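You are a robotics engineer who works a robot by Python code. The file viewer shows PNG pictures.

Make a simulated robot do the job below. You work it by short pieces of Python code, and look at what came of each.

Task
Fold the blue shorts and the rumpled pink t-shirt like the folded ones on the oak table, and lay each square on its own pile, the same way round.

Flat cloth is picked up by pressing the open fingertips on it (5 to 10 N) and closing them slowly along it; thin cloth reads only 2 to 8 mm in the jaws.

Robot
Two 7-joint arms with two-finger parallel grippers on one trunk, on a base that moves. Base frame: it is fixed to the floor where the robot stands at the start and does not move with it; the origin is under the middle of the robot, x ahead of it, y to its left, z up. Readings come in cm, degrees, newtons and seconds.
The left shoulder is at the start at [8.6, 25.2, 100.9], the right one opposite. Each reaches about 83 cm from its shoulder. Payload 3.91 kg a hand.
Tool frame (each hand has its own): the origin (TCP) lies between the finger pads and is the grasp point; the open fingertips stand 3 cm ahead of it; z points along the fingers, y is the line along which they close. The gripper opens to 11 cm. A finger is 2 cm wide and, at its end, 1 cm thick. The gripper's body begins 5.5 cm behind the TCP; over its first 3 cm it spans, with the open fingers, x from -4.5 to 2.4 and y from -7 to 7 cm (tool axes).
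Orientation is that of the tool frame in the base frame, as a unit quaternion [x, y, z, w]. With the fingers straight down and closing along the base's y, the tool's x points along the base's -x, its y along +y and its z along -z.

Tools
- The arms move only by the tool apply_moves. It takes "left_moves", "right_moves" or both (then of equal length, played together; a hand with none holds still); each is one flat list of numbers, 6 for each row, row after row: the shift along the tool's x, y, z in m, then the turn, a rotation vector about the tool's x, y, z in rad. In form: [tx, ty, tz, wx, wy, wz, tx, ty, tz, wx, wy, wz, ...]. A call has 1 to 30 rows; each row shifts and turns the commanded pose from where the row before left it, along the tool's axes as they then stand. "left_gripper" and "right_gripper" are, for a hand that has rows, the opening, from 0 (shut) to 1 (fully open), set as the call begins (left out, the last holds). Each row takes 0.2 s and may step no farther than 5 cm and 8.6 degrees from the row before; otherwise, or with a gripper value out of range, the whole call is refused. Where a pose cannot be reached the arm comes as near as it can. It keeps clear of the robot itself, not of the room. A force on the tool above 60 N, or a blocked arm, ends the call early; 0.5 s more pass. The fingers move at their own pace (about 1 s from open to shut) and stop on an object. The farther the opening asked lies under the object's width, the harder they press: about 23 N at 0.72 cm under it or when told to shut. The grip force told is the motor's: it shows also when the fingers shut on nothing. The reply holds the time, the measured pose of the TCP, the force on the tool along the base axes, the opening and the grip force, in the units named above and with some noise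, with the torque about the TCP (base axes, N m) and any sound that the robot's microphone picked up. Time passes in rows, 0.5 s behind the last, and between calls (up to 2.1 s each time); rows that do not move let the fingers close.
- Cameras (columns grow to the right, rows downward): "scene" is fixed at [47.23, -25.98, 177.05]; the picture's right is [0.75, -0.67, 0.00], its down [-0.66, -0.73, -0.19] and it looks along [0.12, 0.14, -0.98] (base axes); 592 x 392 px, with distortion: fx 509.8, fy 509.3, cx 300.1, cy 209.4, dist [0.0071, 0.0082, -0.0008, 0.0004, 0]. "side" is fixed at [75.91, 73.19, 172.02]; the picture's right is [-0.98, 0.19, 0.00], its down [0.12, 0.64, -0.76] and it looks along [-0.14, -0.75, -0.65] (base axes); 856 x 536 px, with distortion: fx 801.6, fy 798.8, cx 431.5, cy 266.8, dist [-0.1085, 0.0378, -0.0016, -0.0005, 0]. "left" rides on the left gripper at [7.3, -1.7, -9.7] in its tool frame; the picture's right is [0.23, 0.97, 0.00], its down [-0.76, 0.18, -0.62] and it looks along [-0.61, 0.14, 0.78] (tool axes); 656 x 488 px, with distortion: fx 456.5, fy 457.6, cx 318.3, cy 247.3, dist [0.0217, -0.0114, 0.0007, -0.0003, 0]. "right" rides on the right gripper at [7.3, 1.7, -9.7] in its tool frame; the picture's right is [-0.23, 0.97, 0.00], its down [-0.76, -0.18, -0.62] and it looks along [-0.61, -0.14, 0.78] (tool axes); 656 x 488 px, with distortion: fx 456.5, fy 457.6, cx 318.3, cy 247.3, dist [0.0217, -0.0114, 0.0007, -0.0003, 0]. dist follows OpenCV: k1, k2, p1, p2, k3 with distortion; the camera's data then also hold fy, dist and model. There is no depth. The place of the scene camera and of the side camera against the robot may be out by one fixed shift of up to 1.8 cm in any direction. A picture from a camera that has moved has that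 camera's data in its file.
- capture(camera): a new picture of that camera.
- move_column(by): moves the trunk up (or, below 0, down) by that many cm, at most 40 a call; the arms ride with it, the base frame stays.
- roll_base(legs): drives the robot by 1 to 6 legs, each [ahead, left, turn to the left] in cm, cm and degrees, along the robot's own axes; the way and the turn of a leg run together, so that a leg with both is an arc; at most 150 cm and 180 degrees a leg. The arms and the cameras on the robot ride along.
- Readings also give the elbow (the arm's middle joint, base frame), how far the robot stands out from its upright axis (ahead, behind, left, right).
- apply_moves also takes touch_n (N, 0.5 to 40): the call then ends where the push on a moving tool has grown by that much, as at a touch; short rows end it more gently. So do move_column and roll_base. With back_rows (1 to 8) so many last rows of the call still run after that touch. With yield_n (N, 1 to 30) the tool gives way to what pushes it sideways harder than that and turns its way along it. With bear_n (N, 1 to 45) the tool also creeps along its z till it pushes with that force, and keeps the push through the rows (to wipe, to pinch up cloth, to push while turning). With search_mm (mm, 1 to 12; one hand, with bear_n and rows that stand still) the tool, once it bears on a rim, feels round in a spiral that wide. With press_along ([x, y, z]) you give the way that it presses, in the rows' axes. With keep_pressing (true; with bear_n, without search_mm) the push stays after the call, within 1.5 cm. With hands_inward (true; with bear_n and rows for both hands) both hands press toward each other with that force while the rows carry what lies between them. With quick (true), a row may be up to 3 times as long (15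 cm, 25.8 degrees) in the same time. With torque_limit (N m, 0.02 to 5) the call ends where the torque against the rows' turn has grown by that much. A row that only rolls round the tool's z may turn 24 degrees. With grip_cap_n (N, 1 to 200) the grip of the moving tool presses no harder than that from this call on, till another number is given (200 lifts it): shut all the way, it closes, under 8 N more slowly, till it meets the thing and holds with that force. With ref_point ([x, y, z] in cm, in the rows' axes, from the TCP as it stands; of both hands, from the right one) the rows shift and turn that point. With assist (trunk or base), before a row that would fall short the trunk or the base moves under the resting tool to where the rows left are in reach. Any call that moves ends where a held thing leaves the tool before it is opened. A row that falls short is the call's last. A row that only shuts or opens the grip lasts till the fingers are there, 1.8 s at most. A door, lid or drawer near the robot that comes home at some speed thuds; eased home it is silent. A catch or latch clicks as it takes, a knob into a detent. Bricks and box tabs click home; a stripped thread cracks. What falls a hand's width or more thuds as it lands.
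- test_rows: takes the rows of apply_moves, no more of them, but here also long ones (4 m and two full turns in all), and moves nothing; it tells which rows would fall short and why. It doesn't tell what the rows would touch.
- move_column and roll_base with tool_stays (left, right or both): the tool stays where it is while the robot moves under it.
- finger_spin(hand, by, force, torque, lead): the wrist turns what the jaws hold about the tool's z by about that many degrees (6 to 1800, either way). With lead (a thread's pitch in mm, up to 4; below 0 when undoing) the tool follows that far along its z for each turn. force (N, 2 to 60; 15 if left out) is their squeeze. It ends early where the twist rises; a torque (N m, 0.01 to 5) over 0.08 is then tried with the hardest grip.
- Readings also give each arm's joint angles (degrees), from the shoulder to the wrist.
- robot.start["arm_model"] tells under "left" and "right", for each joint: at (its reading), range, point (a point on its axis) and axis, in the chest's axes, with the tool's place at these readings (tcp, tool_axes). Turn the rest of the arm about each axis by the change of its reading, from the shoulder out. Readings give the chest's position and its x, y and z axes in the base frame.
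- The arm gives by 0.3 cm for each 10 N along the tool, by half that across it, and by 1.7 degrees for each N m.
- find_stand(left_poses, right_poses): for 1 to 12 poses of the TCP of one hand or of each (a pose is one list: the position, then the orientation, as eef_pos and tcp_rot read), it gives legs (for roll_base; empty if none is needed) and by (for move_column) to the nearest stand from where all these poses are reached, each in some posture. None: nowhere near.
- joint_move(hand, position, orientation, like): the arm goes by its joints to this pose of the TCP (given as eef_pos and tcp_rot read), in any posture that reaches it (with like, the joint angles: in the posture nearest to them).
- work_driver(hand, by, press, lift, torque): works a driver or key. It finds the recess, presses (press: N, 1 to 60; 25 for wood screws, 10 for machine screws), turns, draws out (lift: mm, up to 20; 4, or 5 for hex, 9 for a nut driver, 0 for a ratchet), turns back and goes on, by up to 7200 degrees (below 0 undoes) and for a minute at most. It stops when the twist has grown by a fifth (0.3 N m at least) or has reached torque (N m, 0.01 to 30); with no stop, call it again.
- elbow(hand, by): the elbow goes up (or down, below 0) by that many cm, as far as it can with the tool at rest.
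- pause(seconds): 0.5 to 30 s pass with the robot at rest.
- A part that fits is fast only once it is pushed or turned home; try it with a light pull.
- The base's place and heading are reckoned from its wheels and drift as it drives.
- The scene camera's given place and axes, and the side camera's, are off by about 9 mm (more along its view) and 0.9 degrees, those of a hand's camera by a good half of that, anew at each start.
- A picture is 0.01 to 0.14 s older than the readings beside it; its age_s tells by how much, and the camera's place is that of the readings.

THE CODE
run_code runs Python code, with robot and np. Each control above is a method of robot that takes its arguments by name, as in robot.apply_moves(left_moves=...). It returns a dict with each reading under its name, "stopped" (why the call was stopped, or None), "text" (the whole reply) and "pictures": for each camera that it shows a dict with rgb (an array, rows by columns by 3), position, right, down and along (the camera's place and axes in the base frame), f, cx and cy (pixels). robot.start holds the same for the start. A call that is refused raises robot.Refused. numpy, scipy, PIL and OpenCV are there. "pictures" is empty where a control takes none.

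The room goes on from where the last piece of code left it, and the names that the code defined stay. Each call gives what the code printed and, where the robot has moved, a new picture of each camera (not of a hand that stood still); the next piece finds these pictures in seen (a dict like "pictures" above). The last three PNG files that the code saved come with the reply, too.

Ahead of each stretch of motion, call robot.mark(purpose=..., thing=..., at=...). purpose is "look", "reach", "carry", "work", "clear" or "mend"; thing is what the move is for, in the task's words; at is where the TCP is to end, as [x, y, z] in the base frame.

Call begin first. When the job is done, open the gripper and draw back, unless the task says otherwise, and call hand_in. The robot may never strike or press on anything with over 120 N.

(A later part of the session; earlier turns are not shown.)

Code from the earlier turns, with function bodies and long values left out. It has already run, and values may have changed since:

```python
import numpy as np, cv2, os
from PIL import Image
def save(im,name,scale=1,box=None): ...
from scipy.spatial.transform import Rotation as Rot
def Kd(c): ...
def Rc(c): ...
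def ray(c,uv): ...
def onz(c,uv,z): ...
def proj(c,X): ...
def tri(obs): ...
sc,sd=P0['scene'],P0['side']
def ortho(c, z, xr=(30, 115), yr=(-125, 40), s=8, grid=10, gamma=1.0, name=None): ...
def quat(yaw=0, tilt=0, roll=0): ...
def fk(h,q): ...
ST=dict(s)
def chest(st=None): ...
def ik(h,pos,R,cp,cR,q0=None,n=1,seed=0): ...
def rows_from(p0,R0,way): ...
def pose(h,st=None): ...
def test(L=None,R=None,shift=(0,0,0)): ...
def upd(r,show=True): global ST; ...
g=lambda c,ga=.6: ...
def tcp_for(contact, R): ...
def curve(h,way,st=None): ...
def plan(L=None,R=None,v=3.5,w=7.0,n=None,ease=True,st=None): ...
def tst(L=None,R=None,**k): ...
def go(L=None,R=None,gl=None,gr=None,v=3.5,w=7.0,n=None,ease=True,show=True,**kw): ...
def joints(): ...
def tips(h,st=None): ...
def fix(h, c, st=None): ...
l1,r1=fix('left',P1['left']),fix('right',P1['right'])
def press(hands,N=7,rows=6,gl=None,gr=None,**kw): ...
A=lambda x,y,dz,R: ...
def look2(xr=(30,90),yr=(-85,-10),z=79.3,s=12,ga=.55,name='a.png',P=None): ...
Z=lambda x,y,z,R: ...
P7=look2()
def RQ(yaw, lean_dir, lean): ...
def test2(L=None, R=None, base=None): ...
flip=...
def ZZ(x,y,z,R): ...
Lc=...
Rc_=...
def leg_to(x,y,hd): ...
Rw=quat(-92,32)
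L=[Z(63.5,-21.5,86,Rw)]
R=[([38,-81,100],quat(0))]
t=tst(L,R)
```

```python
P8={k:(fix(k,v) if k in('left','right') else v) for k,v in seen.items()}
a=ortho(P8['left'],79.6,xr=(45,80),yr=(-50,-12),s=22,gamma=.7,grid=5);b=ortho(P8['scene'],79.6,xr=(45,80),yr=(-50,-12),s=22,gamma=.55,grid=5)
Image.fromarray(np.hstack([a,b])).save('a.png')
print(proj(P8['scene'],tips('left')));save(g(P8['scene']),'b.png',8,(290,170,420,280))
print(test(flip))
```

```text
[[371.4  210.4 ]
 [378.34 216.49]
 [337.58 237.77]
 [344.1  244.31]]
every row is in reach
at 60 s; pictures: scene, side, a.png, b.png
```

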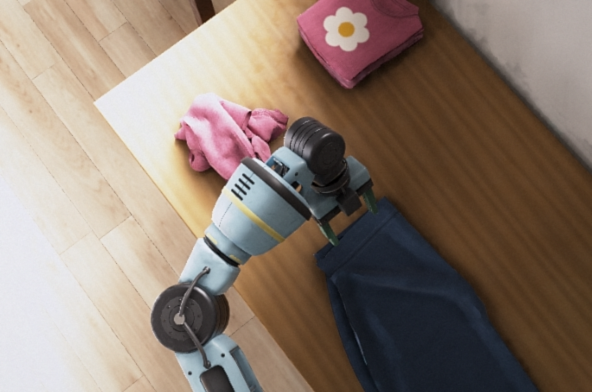

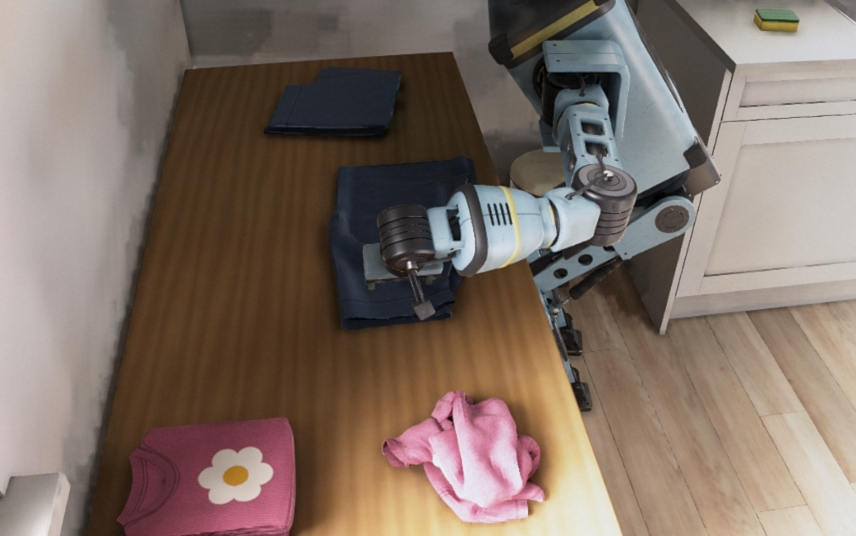

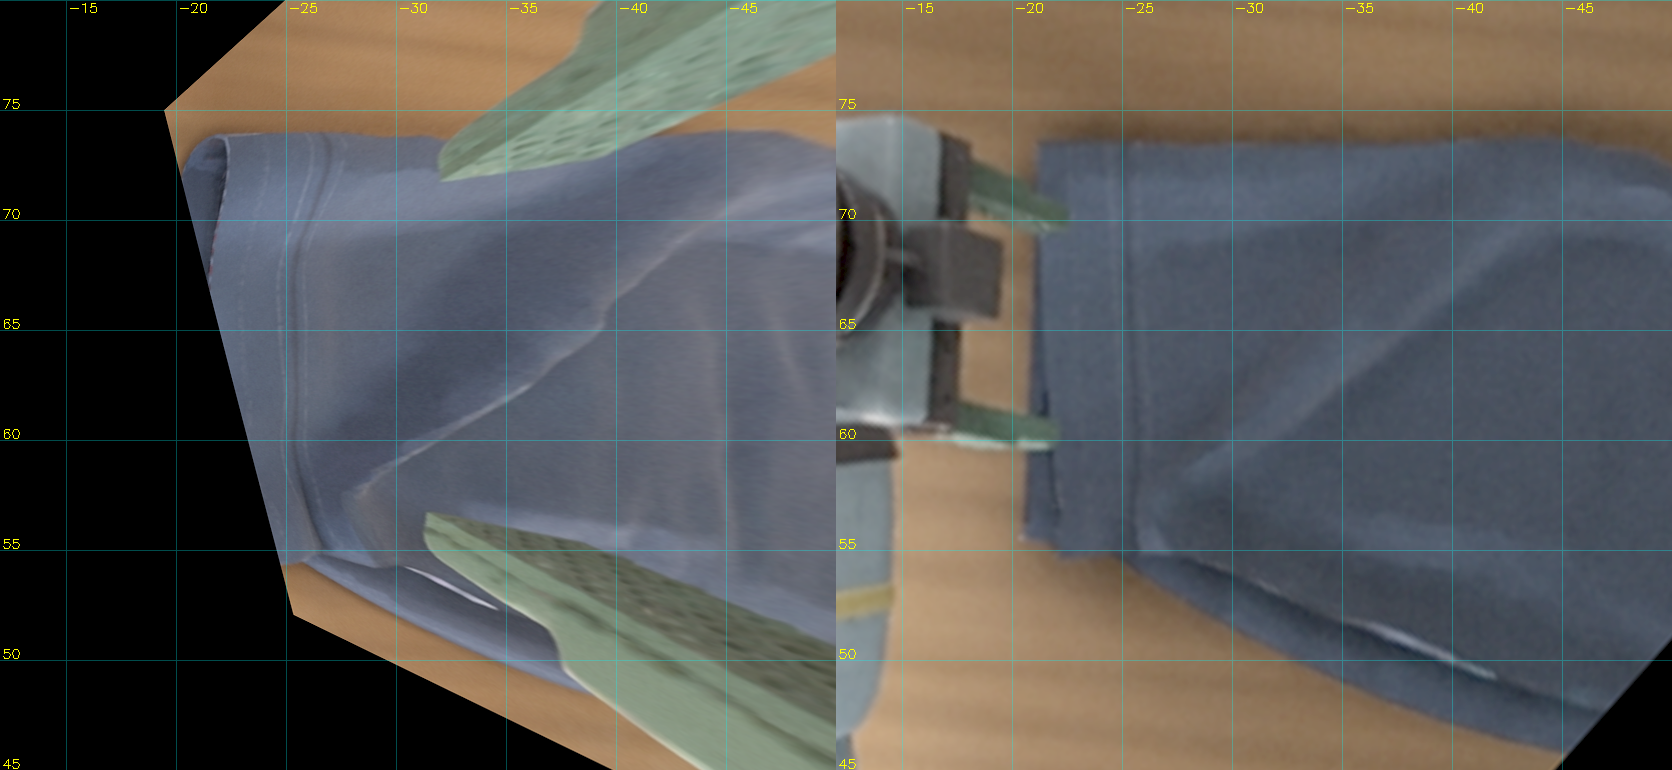

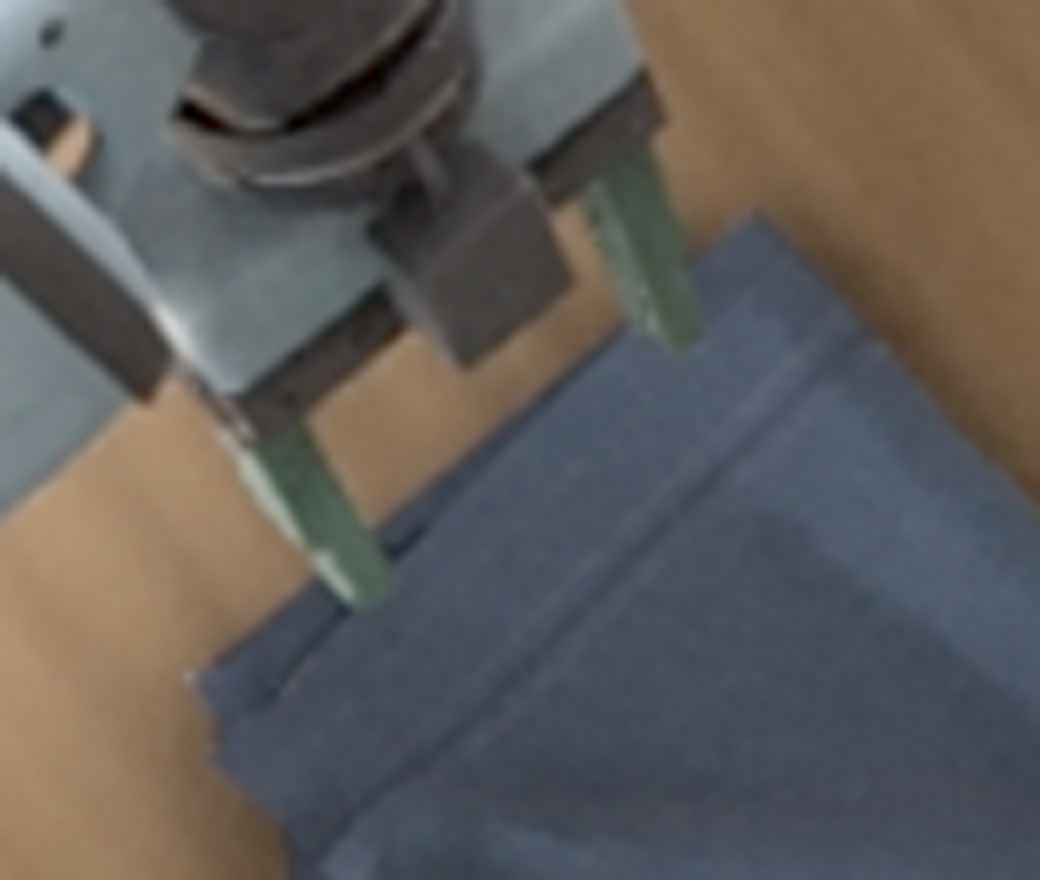

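```python
go([Z(63.9,-24.3,79.1,Rw)],v=2.5)
robot.mark(purpose='work',thing='blue shorts (pinch up the waistband)',at=ST['left_eef_pos'])
r=press(['left'],8,6)
if ST['left_wrist_force'][2]>5:
    r=press(['left'],8,6,gl=0,grip_cap_n=200)
```

```text
t 61.7 L [63.93, -23.44, 82.0] F[0.0, 1.0, 0.3] gap 8.0 g 0.1 | R [42.98, -117.6, 99.83] F[0.1, -0.1, -0.1] gap 11.0 g 0.1 | stopped: None
    ["left joints allow a turn about the tool's z of: [70.0, -270.0]"]
t 63.1 L [63.92, -23.4, 81.48] F[0.3, 0.8, 7.2] gap 8.0 g 0.0 | R [42.94, -117.64, 99.82] F[0.1, 0.0, -0.1] gap 11.0 g 0.1 | stopped: None
    ["left joints allow a turn about the tool's z of: [70.0, -270.0]"]
t 66.1 L [63.94, -23.44, 81.53] F[-1.3, -0.7, 6.9] gap 1.08 g 23.1 | R [42.93, -117.65, 99.82] F[-0.1, 0.0, -0.3] gap 11.0 g 0.0 | stopped: None
    ["left joints allow a turn about the tool's z of: [70.0, -270.0]"]
at 66 s; pictures: scene, left, side
```

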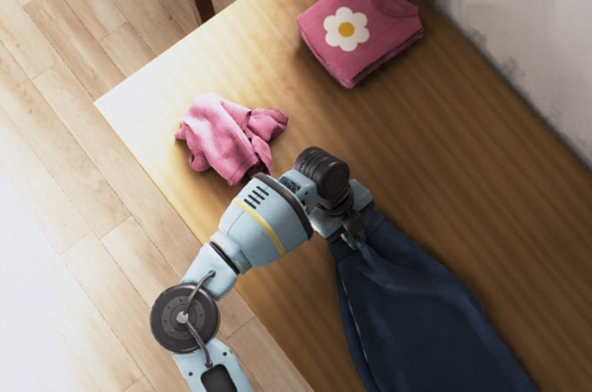

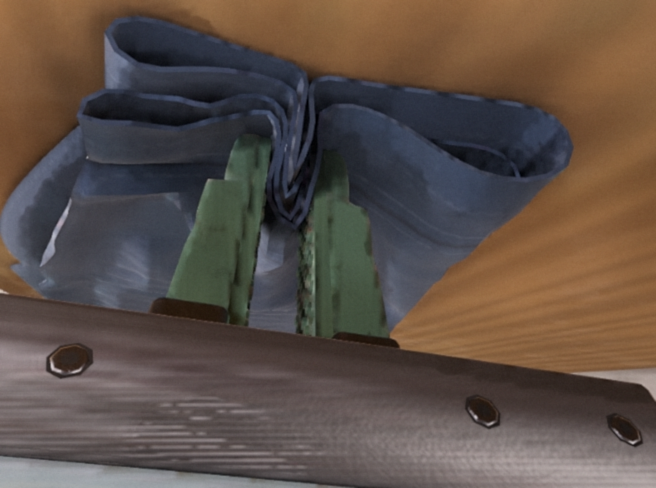

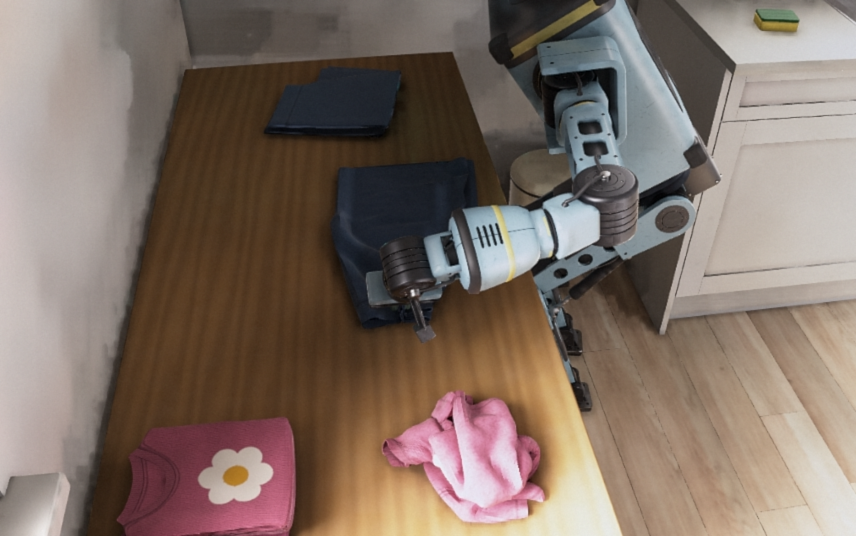

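```python
robot.mark(purpose='work',thing='blue shorts (fold the waist over the legs)',at=[62,-70,85])
Q=lambda t:quat(-92,t)
fl=[A(63.8,-26.5,5,Q(27)),A(63.5,-34,14,Q(8)),A(63.1,-45,21.5,Q(-22)),A(62.7,-54,16,Q(-40)),A(62.3,-62,9.5,Q(-50))]
t=tst(fl+[A(62,-69,4.5,Q(-52))],v=3.2);print(t)
if 'short' not in t:
    go(fl,v=2.6);joints()
    P9=look2();save(g(P9['side'],.5),'b.png',4,(280,60,600,340))
```

```text
22 rows: left hand would fall short: row 16, 17, 18, 19, 20, 21, 22 (row 16: joint 2, 6 at its end (1 is at the shoulder); short by 2.2 cm and 2.0 degrees; another posture of the arm reaches the last pose; with assist the robot looks for a place from which the rows are in reach)
at 66 s; pictures: scene, side
```

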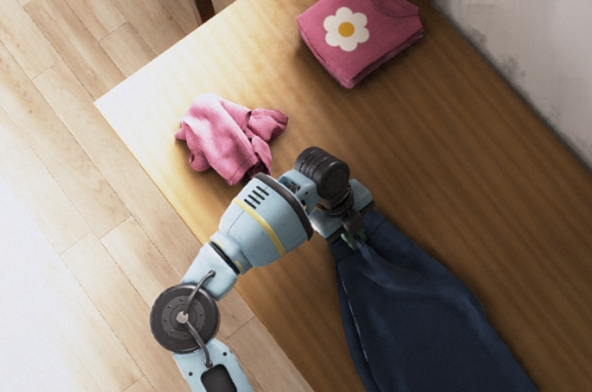

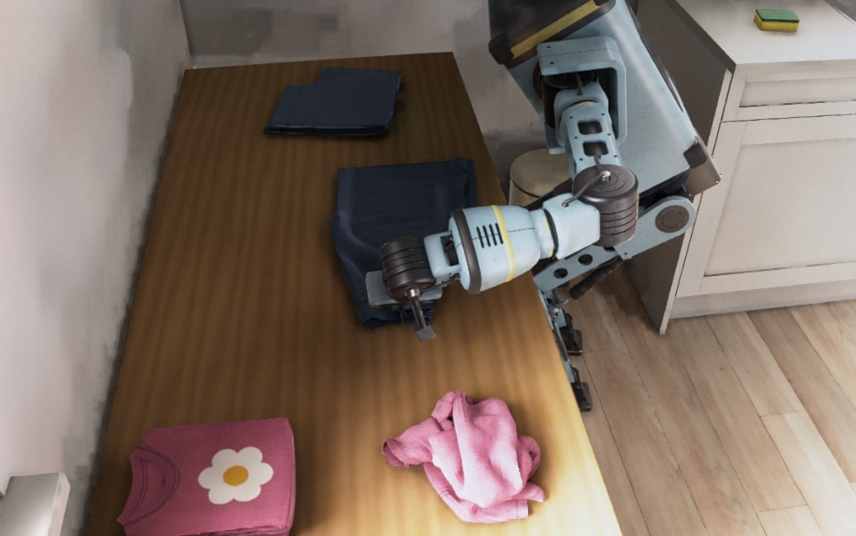

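```python
joints()
def mkfl(ts): return [A(x,y,h,Q(t)) for (x,y,h),t in zip([(63.8,-26.5,5),(63.5,-34,14),(63.1,-45,21.5),(62.7,-54,16),(62.3,-62,9.5),(62,-69,4.5)],ts)]
for ts in ([27,10,-10,-25,-38,-48],[30,18,0,-17,-33,-48],[27,8,-15,-28,-36,-42],[27,8,-15,-25,-30,-35]):
    print(ts,tst(mkfl(ts),v=3.2))
cp,cR=chest()
for w in mkfl([27,8,-22,-40,-50,-52])[2:]:
    print(w[0]);
    for e,q in sorted(ik('left',w[0],w[1],cp,cR,n=10),key=lambda x:x[1][0]):
        if e<.1: print('   ',q.round(0),(cR@fk('left',q)[2][3]+cp).round(0))
```

```text
left [115.7, 97.8, -88.2, 83.9, 124.5, -85.5, -96.6] elbow [33.99, -16.79, 101.41]
right [146.3, 76.5, -79.0, 120.9, 111.8, -113.5, 50.2] elbow [19.0, -131.88, 105.38]
chest [20.67, -73.95, 102.21] base [14.1, -72.54, -12.7]
[27, 10, -10, -25, -38, -48] 22 rows: every row is in reach
[30, 18, 0, -17, -33, -48] 22 rows: every row is in reach
[27, 8, -15, -28, -36, -42] 22 rows: left hand would fall short: row 18, 19, 20, 21, 22 (row 18: joint 2, 6 at its end (1 is at the shoulder); short by 2.7 cm and 2.0 degrees; another posture of the arm reaches the last pose; with assist the robot looks for a place from which the rows are in reach)
[27, 8, -15, -25, -30, -35] 22 rows: left hand would fall short: row 19, 20, 21, 22 (row 19: joint 2, 6 at its end (1 is at the shoulder); short by 3.2 cm and 2.0 degrees; another posture of the arm reaches the last pose; with assist the robot looks for a place from which the rows are in reach)
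[ 63.09 -45.38 102.78]
    [ -3. 122.  62. 114. -71. 115. 148.] [ 47. -26. 116.]
    [ 16. 132.  36. 114. -64. 100. 142.] [ 43. -29. 122.]
    [ 18. 134.  31. 114. -62.  97. 140.] [ 42. -30. 124.]
[ 62.65 -55.31  97.01]
    [-17. 145.  62. 114. -71. 115. 167.] [ 54. -38. 118.]
    [ -12.  147.   56.  114.  111. -110.  -15.] [ 53. -39. 120.]
    [ 163.   35. -118.  114.  -71.  115.  167.] [ 54. -38. 118.]
    [ 170.   32. -126.  114.  -68.  109.  165.] [ 53. -40. 121.]
[ 62.24 -63.78  90.24]
    [ 161.    9. -131.  104.  -63.  104.  172.] [ 56. -53. 119.]
    [ 170.   -0. -143.  104.  -54.   92.  165.] [ 52. -57. 123.]
[ 61.93 -70.87  85.18]
    [ 155.   -6. -135.   90.  -59.  101.  172.] [ 56. -62. 115.]
    [ 155.   -6. -135.   90.  -59.  101.  172.] [ 56. -62. 115.]
    [ 163.  -16. -147.   90.  -46.   90.  163.] [ 51. -66. 118.]
at 66 s; pictures: scene, side
```

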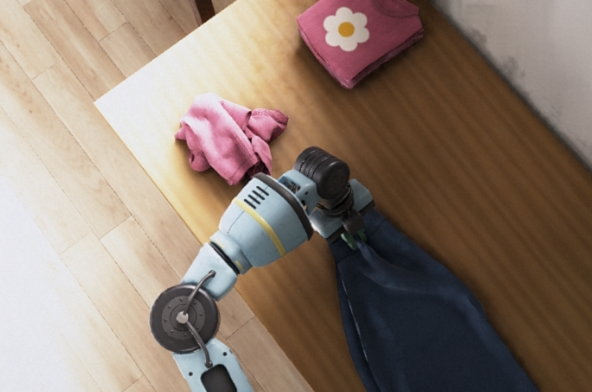

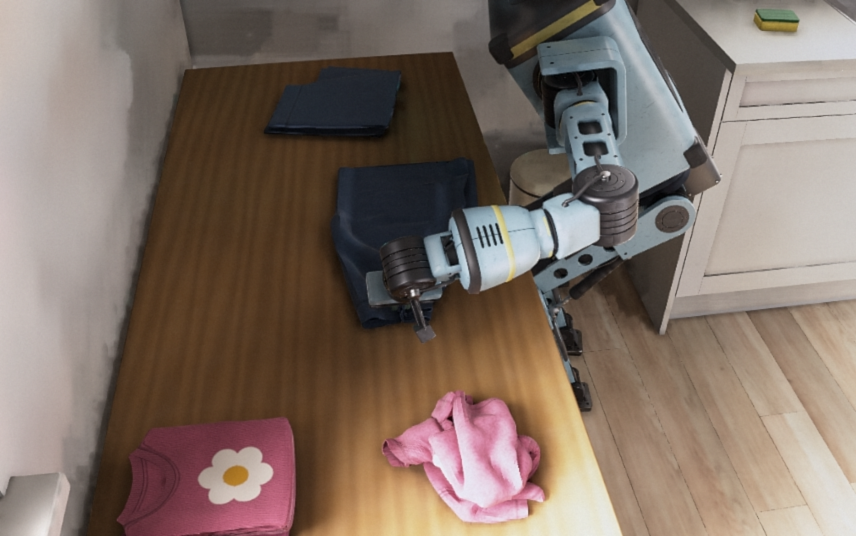

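```python
fl=mkfl([30,18,0,-17,-33,-48])
t=tst(fl,v=2.8);print(t)
if 'short' not in t:
    go(fl[:5],v=2.8);joints()
    P9=look2();save(g(P9['side'],.5),'b.png',4,(280,60,600,340))
```

```text
25 rows: every row is in reach
t 70.8 L [62.34, -62.93, 90.06] F[-0.3, 0.5, -1.2] gap 1.08 g 23.1 | R [42.98, -117.59, 99.84] F[0.1, -0.2, -0.1] gap 11.0 g 0.0 | stopped: None
    ["left joints allow a turn about the tool's z of: [170.0, -180.0]"]
left [151.0, 27.4, -111.8, 110.0, 106.9, -107.2, -3.2] elbow [58.4, -43.5, 113.41]
right [145.8, 76.5, -78.3, 120.8, 111.9, -113.8, 50.3] elbow [19.09, -131.9, 105.28]
chest [20.74, -73.9, 102.12] base [14.1, -72.54, -12.7]
at 71 s; pictures: scene, left, side, a.png, b.png
```

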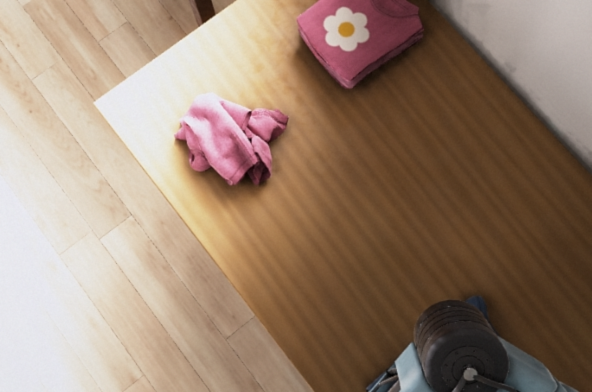

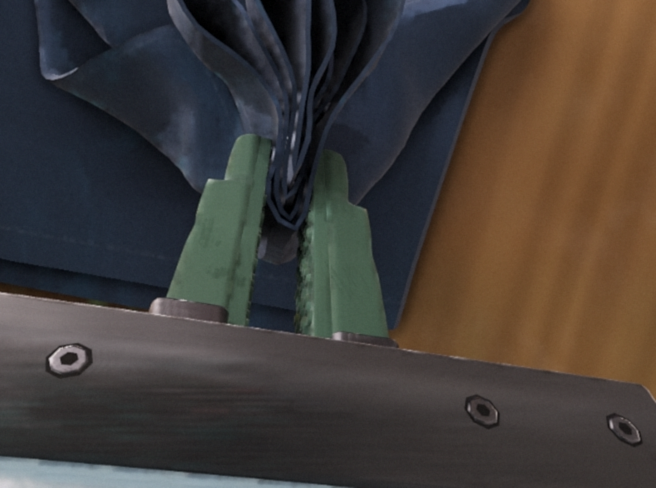

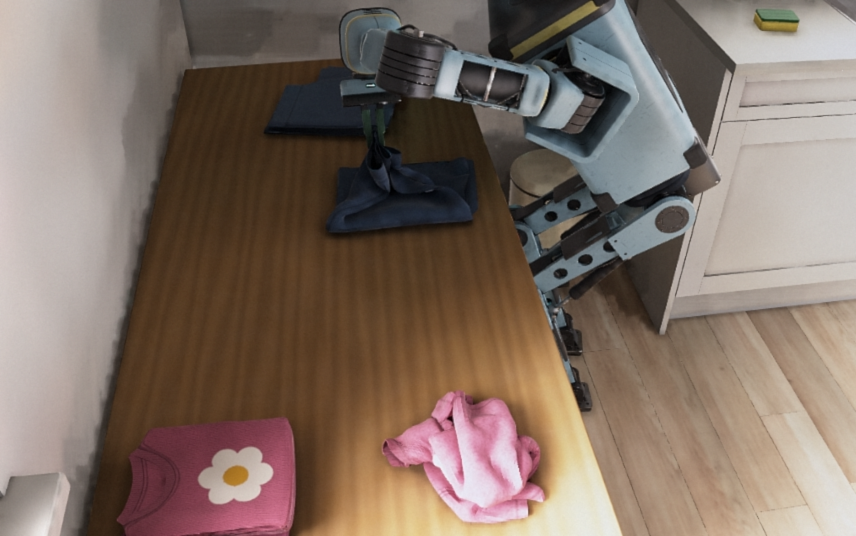

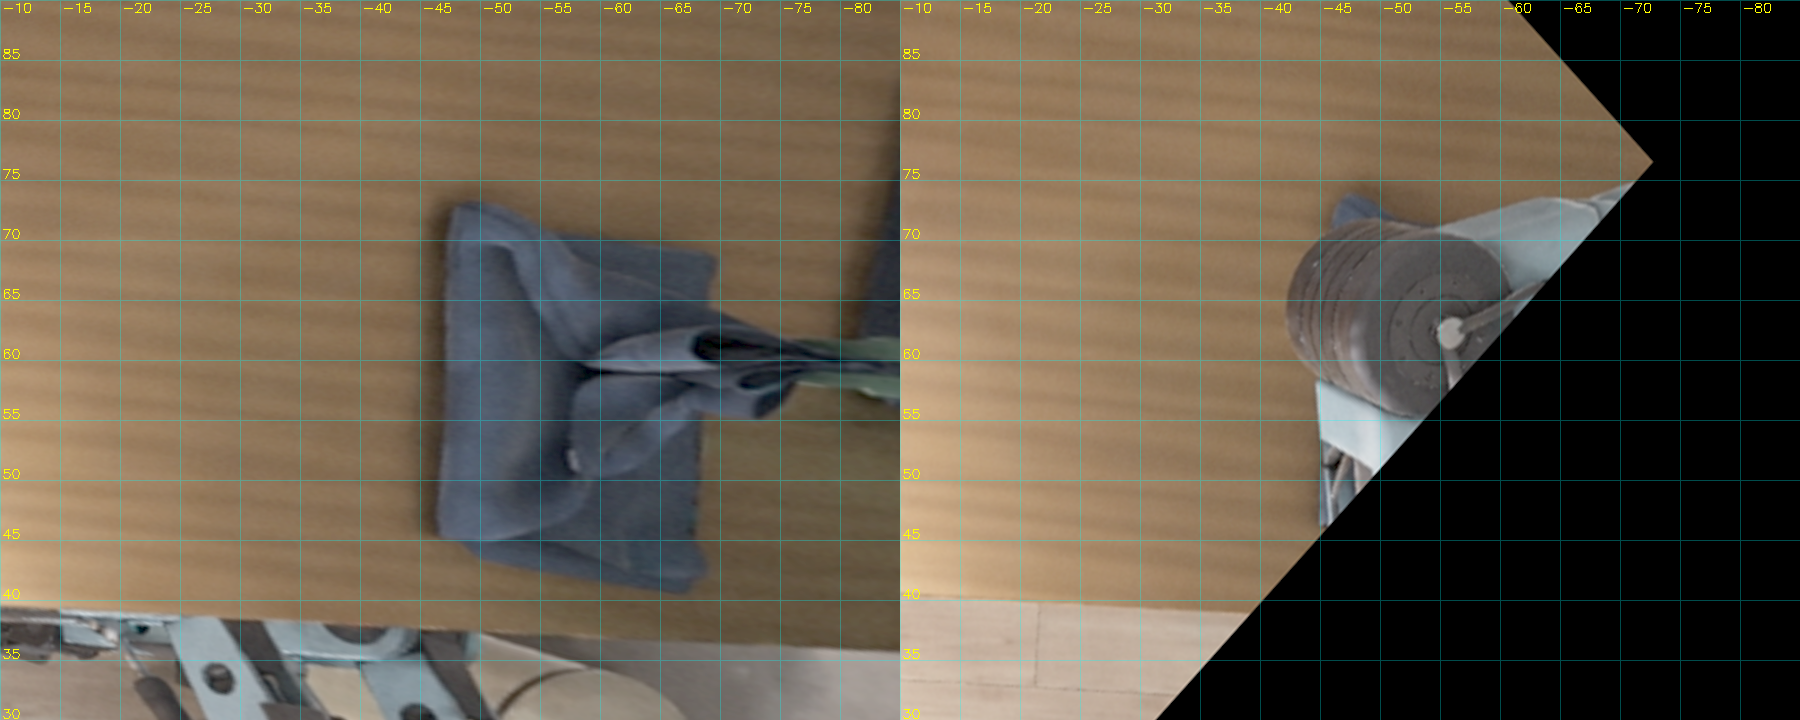

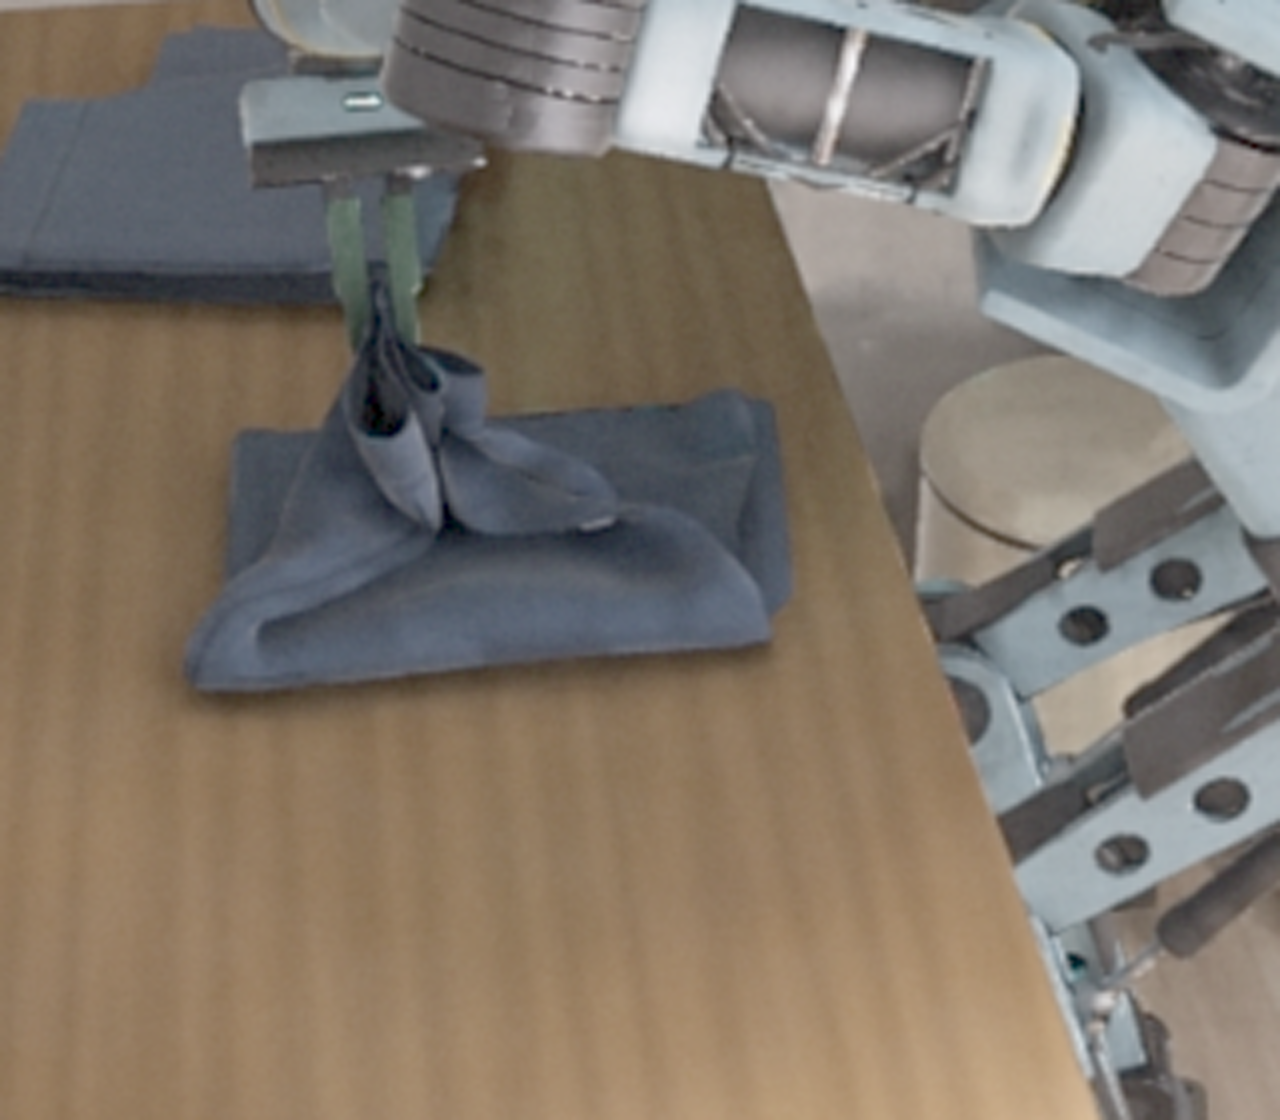

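```python
for tt in (-58,-54,-50):
    w=[A(62.1,-67,6.5,Q(-43)),A(62,-71.5,4.5,Q(tt))]
    t=tst(w,v=2,w=5);print(tt,t)
    if 'short' not in t:
        go(w,v=2,w=5);joints();break
P9=look2();save(g(P9['side'],.5),'b.png',5,(300,80,520,260))
```

```text
-58 9 rows: every row is in reach
t 73.0 L [62.0, -73.57, 84.92] F[-0.4, 1.0, -1.4] gap 1.08 g 22.7 | R [42.98, -117.6, 99.85] F[0.0, -0.2, -0.4] gap 11.0 g 0.0 | stopped: None
    ["left joints allow a turn about the tool's z of: [160.0, -20.0]"]
left [146.3, -8.6, -128.9, 81.3, 116.3, -113.3, -6.2] elbow [56.59, -63.81, 111.01]
right [145.7, 76.5, -78.4, 120.9, 111.8, -113.7, 50.3] elbow [19.1, -131.91, 105.38]
chest [20.73, -73.92, 102.23] base [14.1, -72.54, -12.7]
at 73 s; pictures: scene, left, side, a.png, b.png
```

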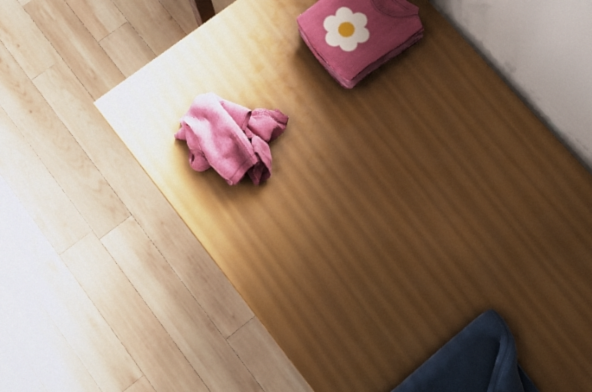

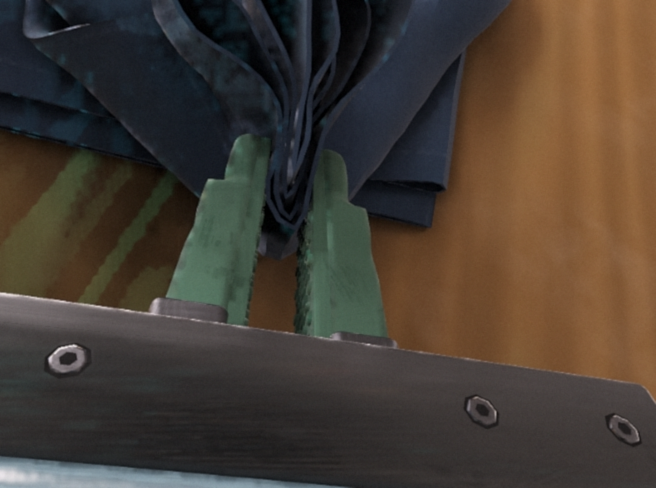

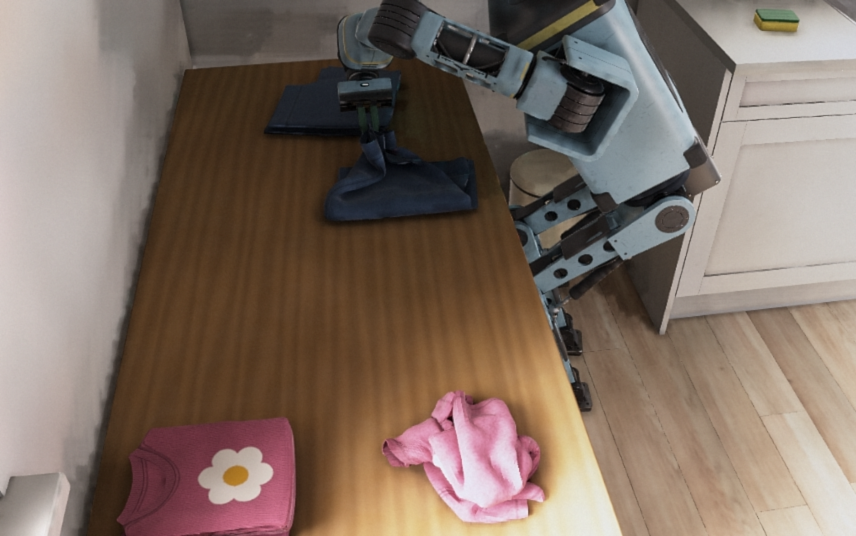

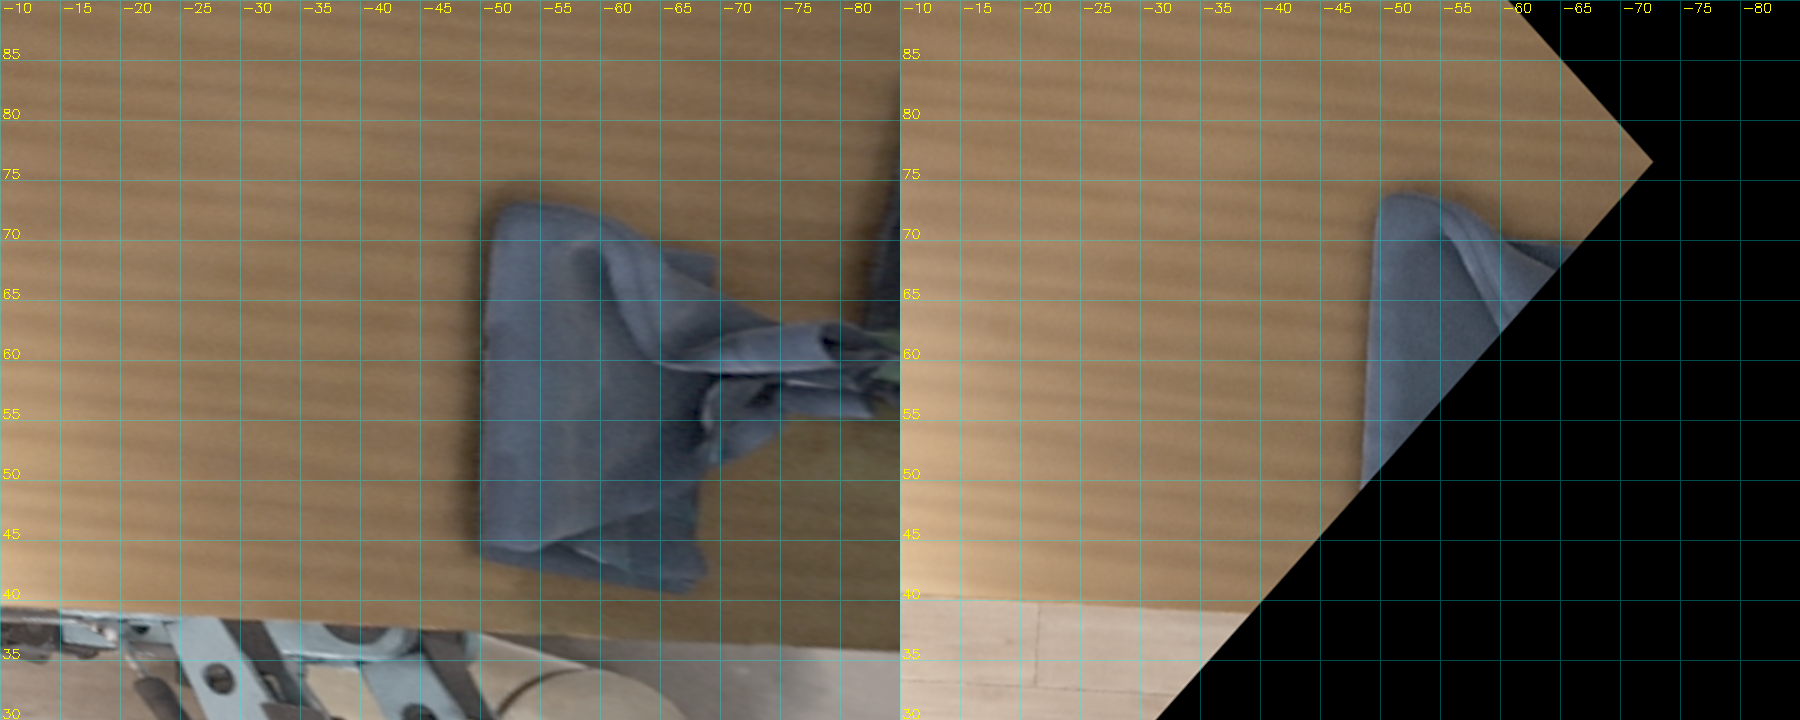

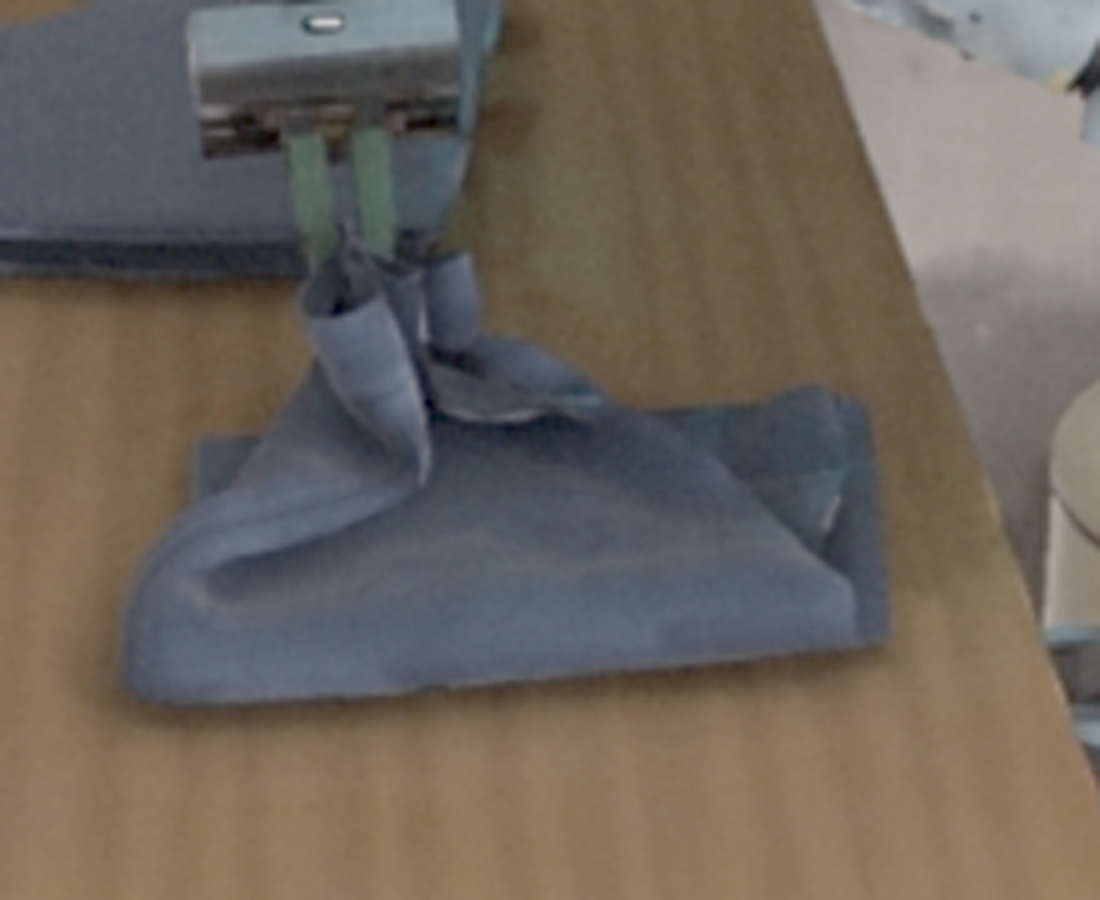

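```python
go([A(62.3,-70.8,3,Q(-58))],v=1.5)
robot.mark(purpose='clear',thing='blue shorts',at=[62,-78,91])
r=upd(robot.apply_moves(left_moves=[0.]*24,left_gripper=9/11))
w=[A(62.3,-75,4.5,Q(-54)),A(62.3,-76.5,10,Q(-40))]
t=tst(w,v=2,w=5);print(t)
if 'short' not in t: go(w,v=2,w=5)
P9=look2();save(g(P9['side'],.5),'b.png',5,(300,80,520,260))
```

```text
t 73.9 L [62.24, -72.98, 83.47] F[-0.3, -0.6, -0.8] gap 1.08 g 22.7 | R [42.98, -117.6, 99.83] F[-0.1, 0.0, -0.3] gap 11.0 g 0.2 | stopped: None
    ["left joints allow a turn about the tool's z of: [160.0, -20.0]"]
t 75.6 L [62.18, -72.95, 83.5] F[-0.2, -0.2, -0.9] gap 8.99 g 0.0 | R [42.98, -117.61, 99.83] F[0.0, -0.1, -0.4] gap 11.0 g 0.2 | stopped: None
    ["left joints allow a turn about the tool's z of: [160.0, -20.0]"]
8 rows: every row is in reach
t 77.9 L [62.26, -77.6, 90.93] F[-0.3, 0.4, -0.8] gap 8.99 g 0.1 | R [42.96, -117.62, 99.82] F[-0.2, 0.1, 0.0] gap 11.0 g 0.0 | stopped: None
    ["left joints allow a turn about the tool's z of: [160.0, -120.0]"]
at 78 s; pictures: scene, left, side, a.png, b.png
```

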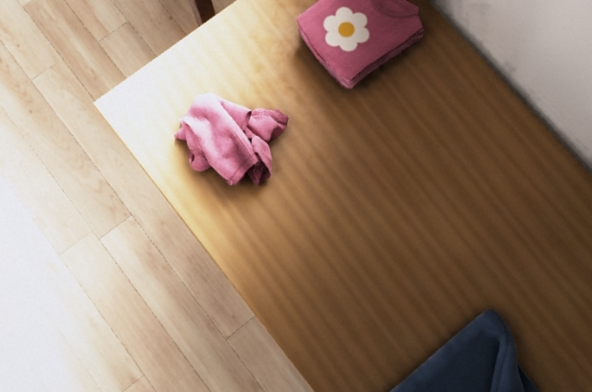

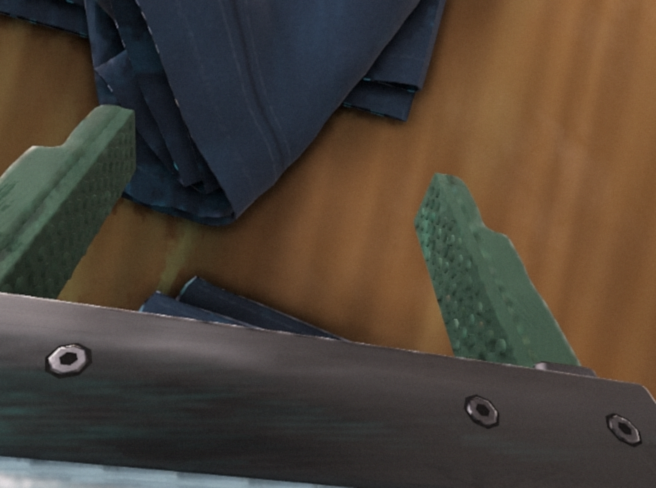

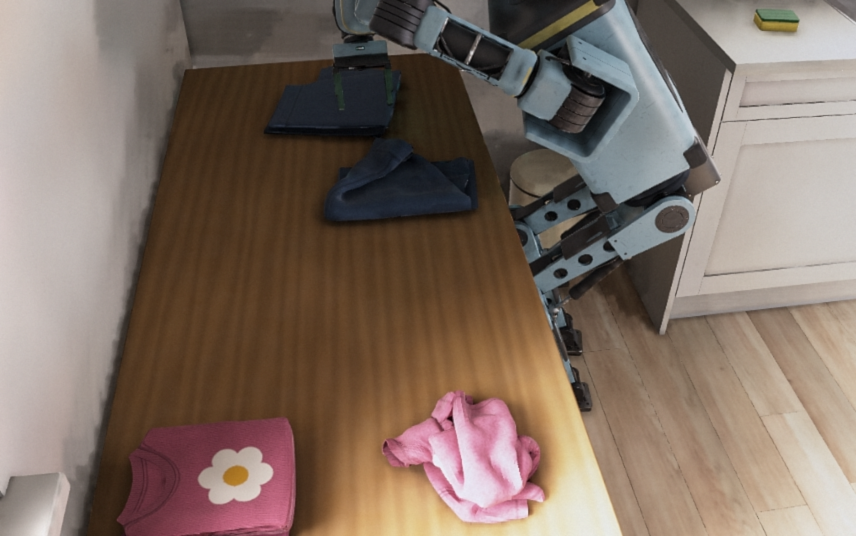

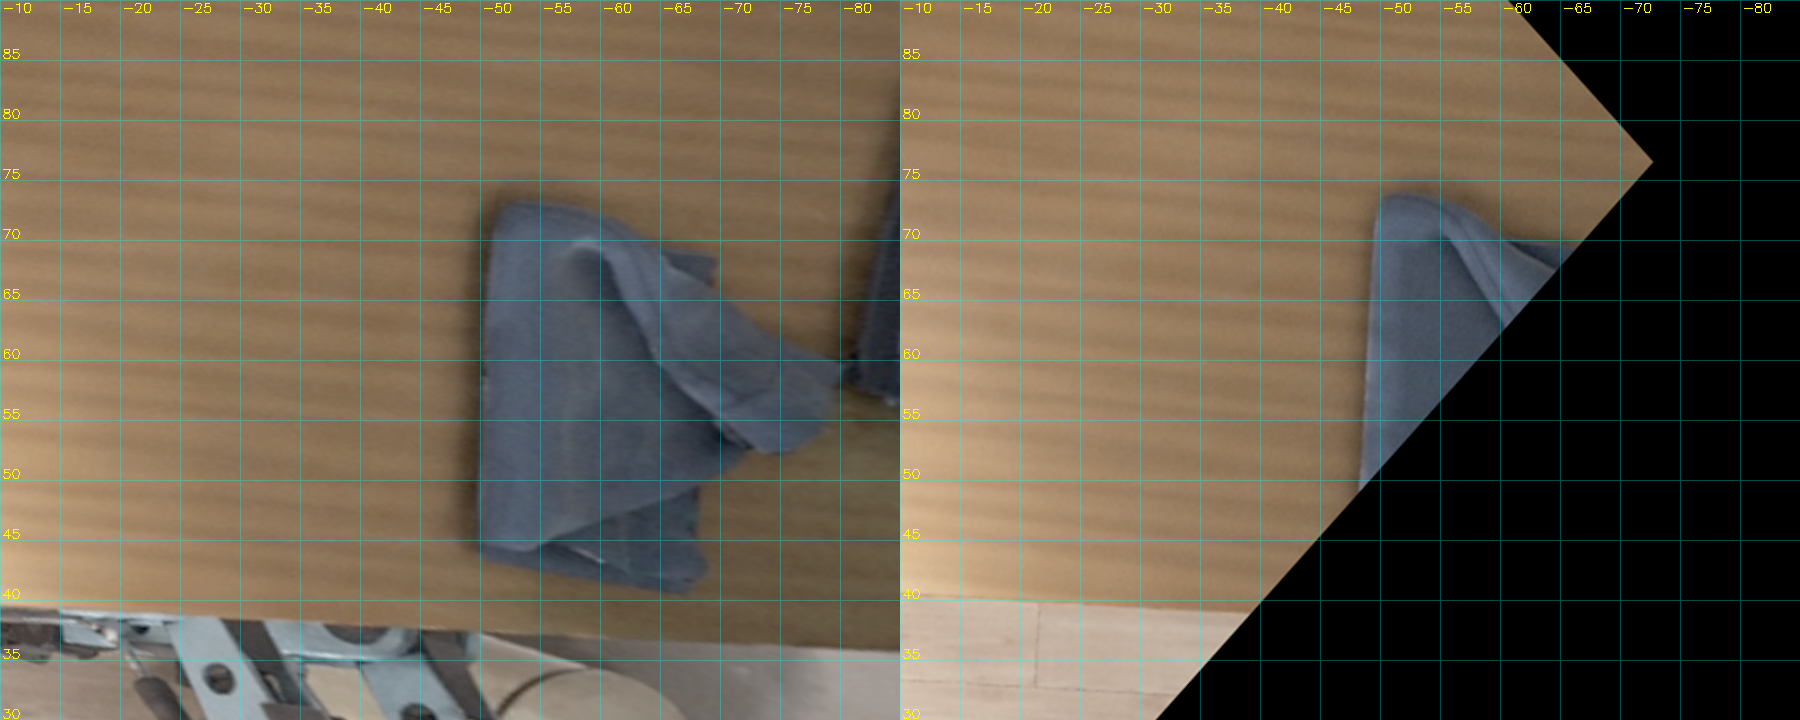

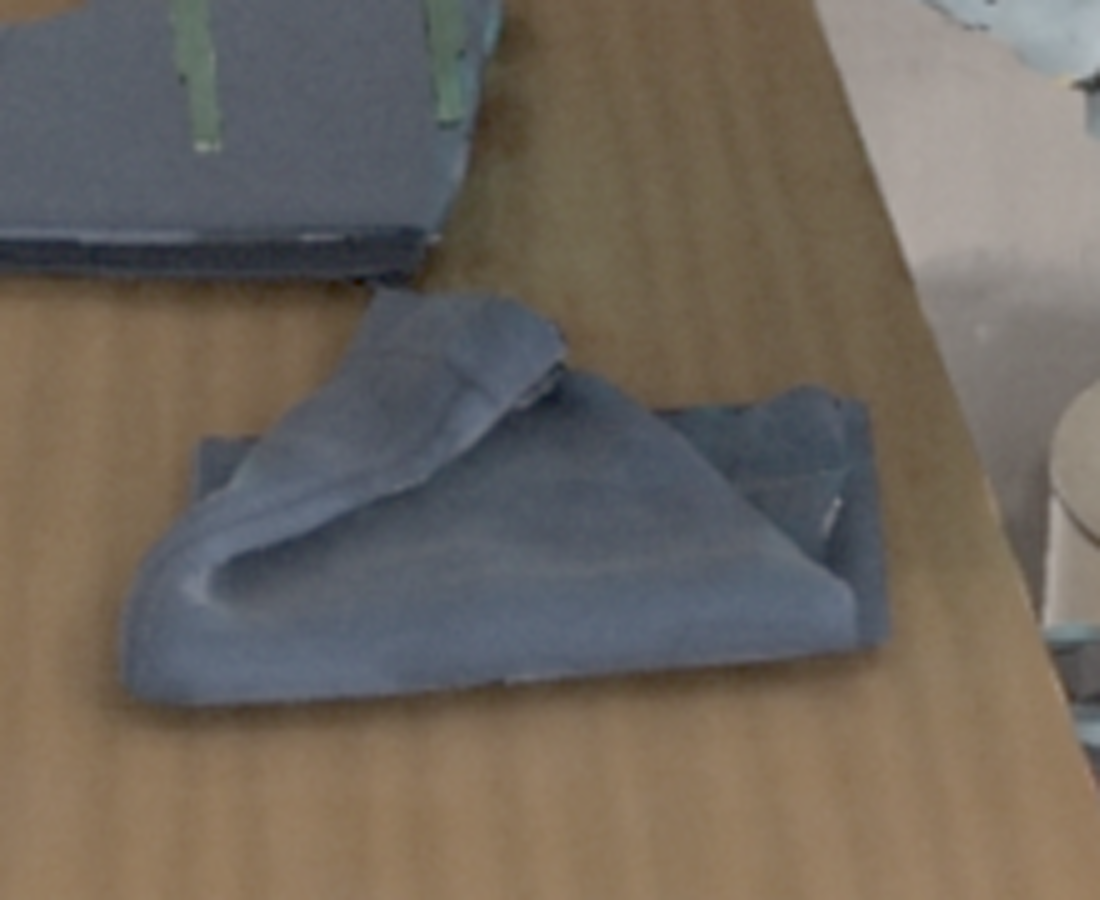

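```python
robot.mark(purpose='mend',thing='blue shorts (open out the waistband)',at=[59,-61,96])
w=[([59,-61,96],Q(-5))]
t=tst(w);print(t)
if 'short' not in t: go(w,gl=11)
def cap(h): return fix(h,robot.capture(camera=h)['pictures'][h]) if h in('left','right') else robot.capture(camera=h)['pictures'][h]
c=cap('left');Pa=c
save(g(c,.5),'a.png',2.5,(0,0,656,360));ortho(c,80.5,xr=(38,80),yr=(-88,-45),s=22,gamma=.5,grid=5,name='b.png')
```

```text
8 rows: every row is in reach
t 80.4 L [58.97, -61.06, 95.93] F[0.3, 0.0, 0.1] gap 10.97 g 0.1 | R [42.97, -117.63, 99.83] F[-0.2, 0.0, 0.1] gap 11.0 g 0.0 | stopped: None
    ["left joints allow a turn about the tool's z of: [170.0, -180.0]"]
at 80 s; pictures: scene, left, side, a.png, b.png
```

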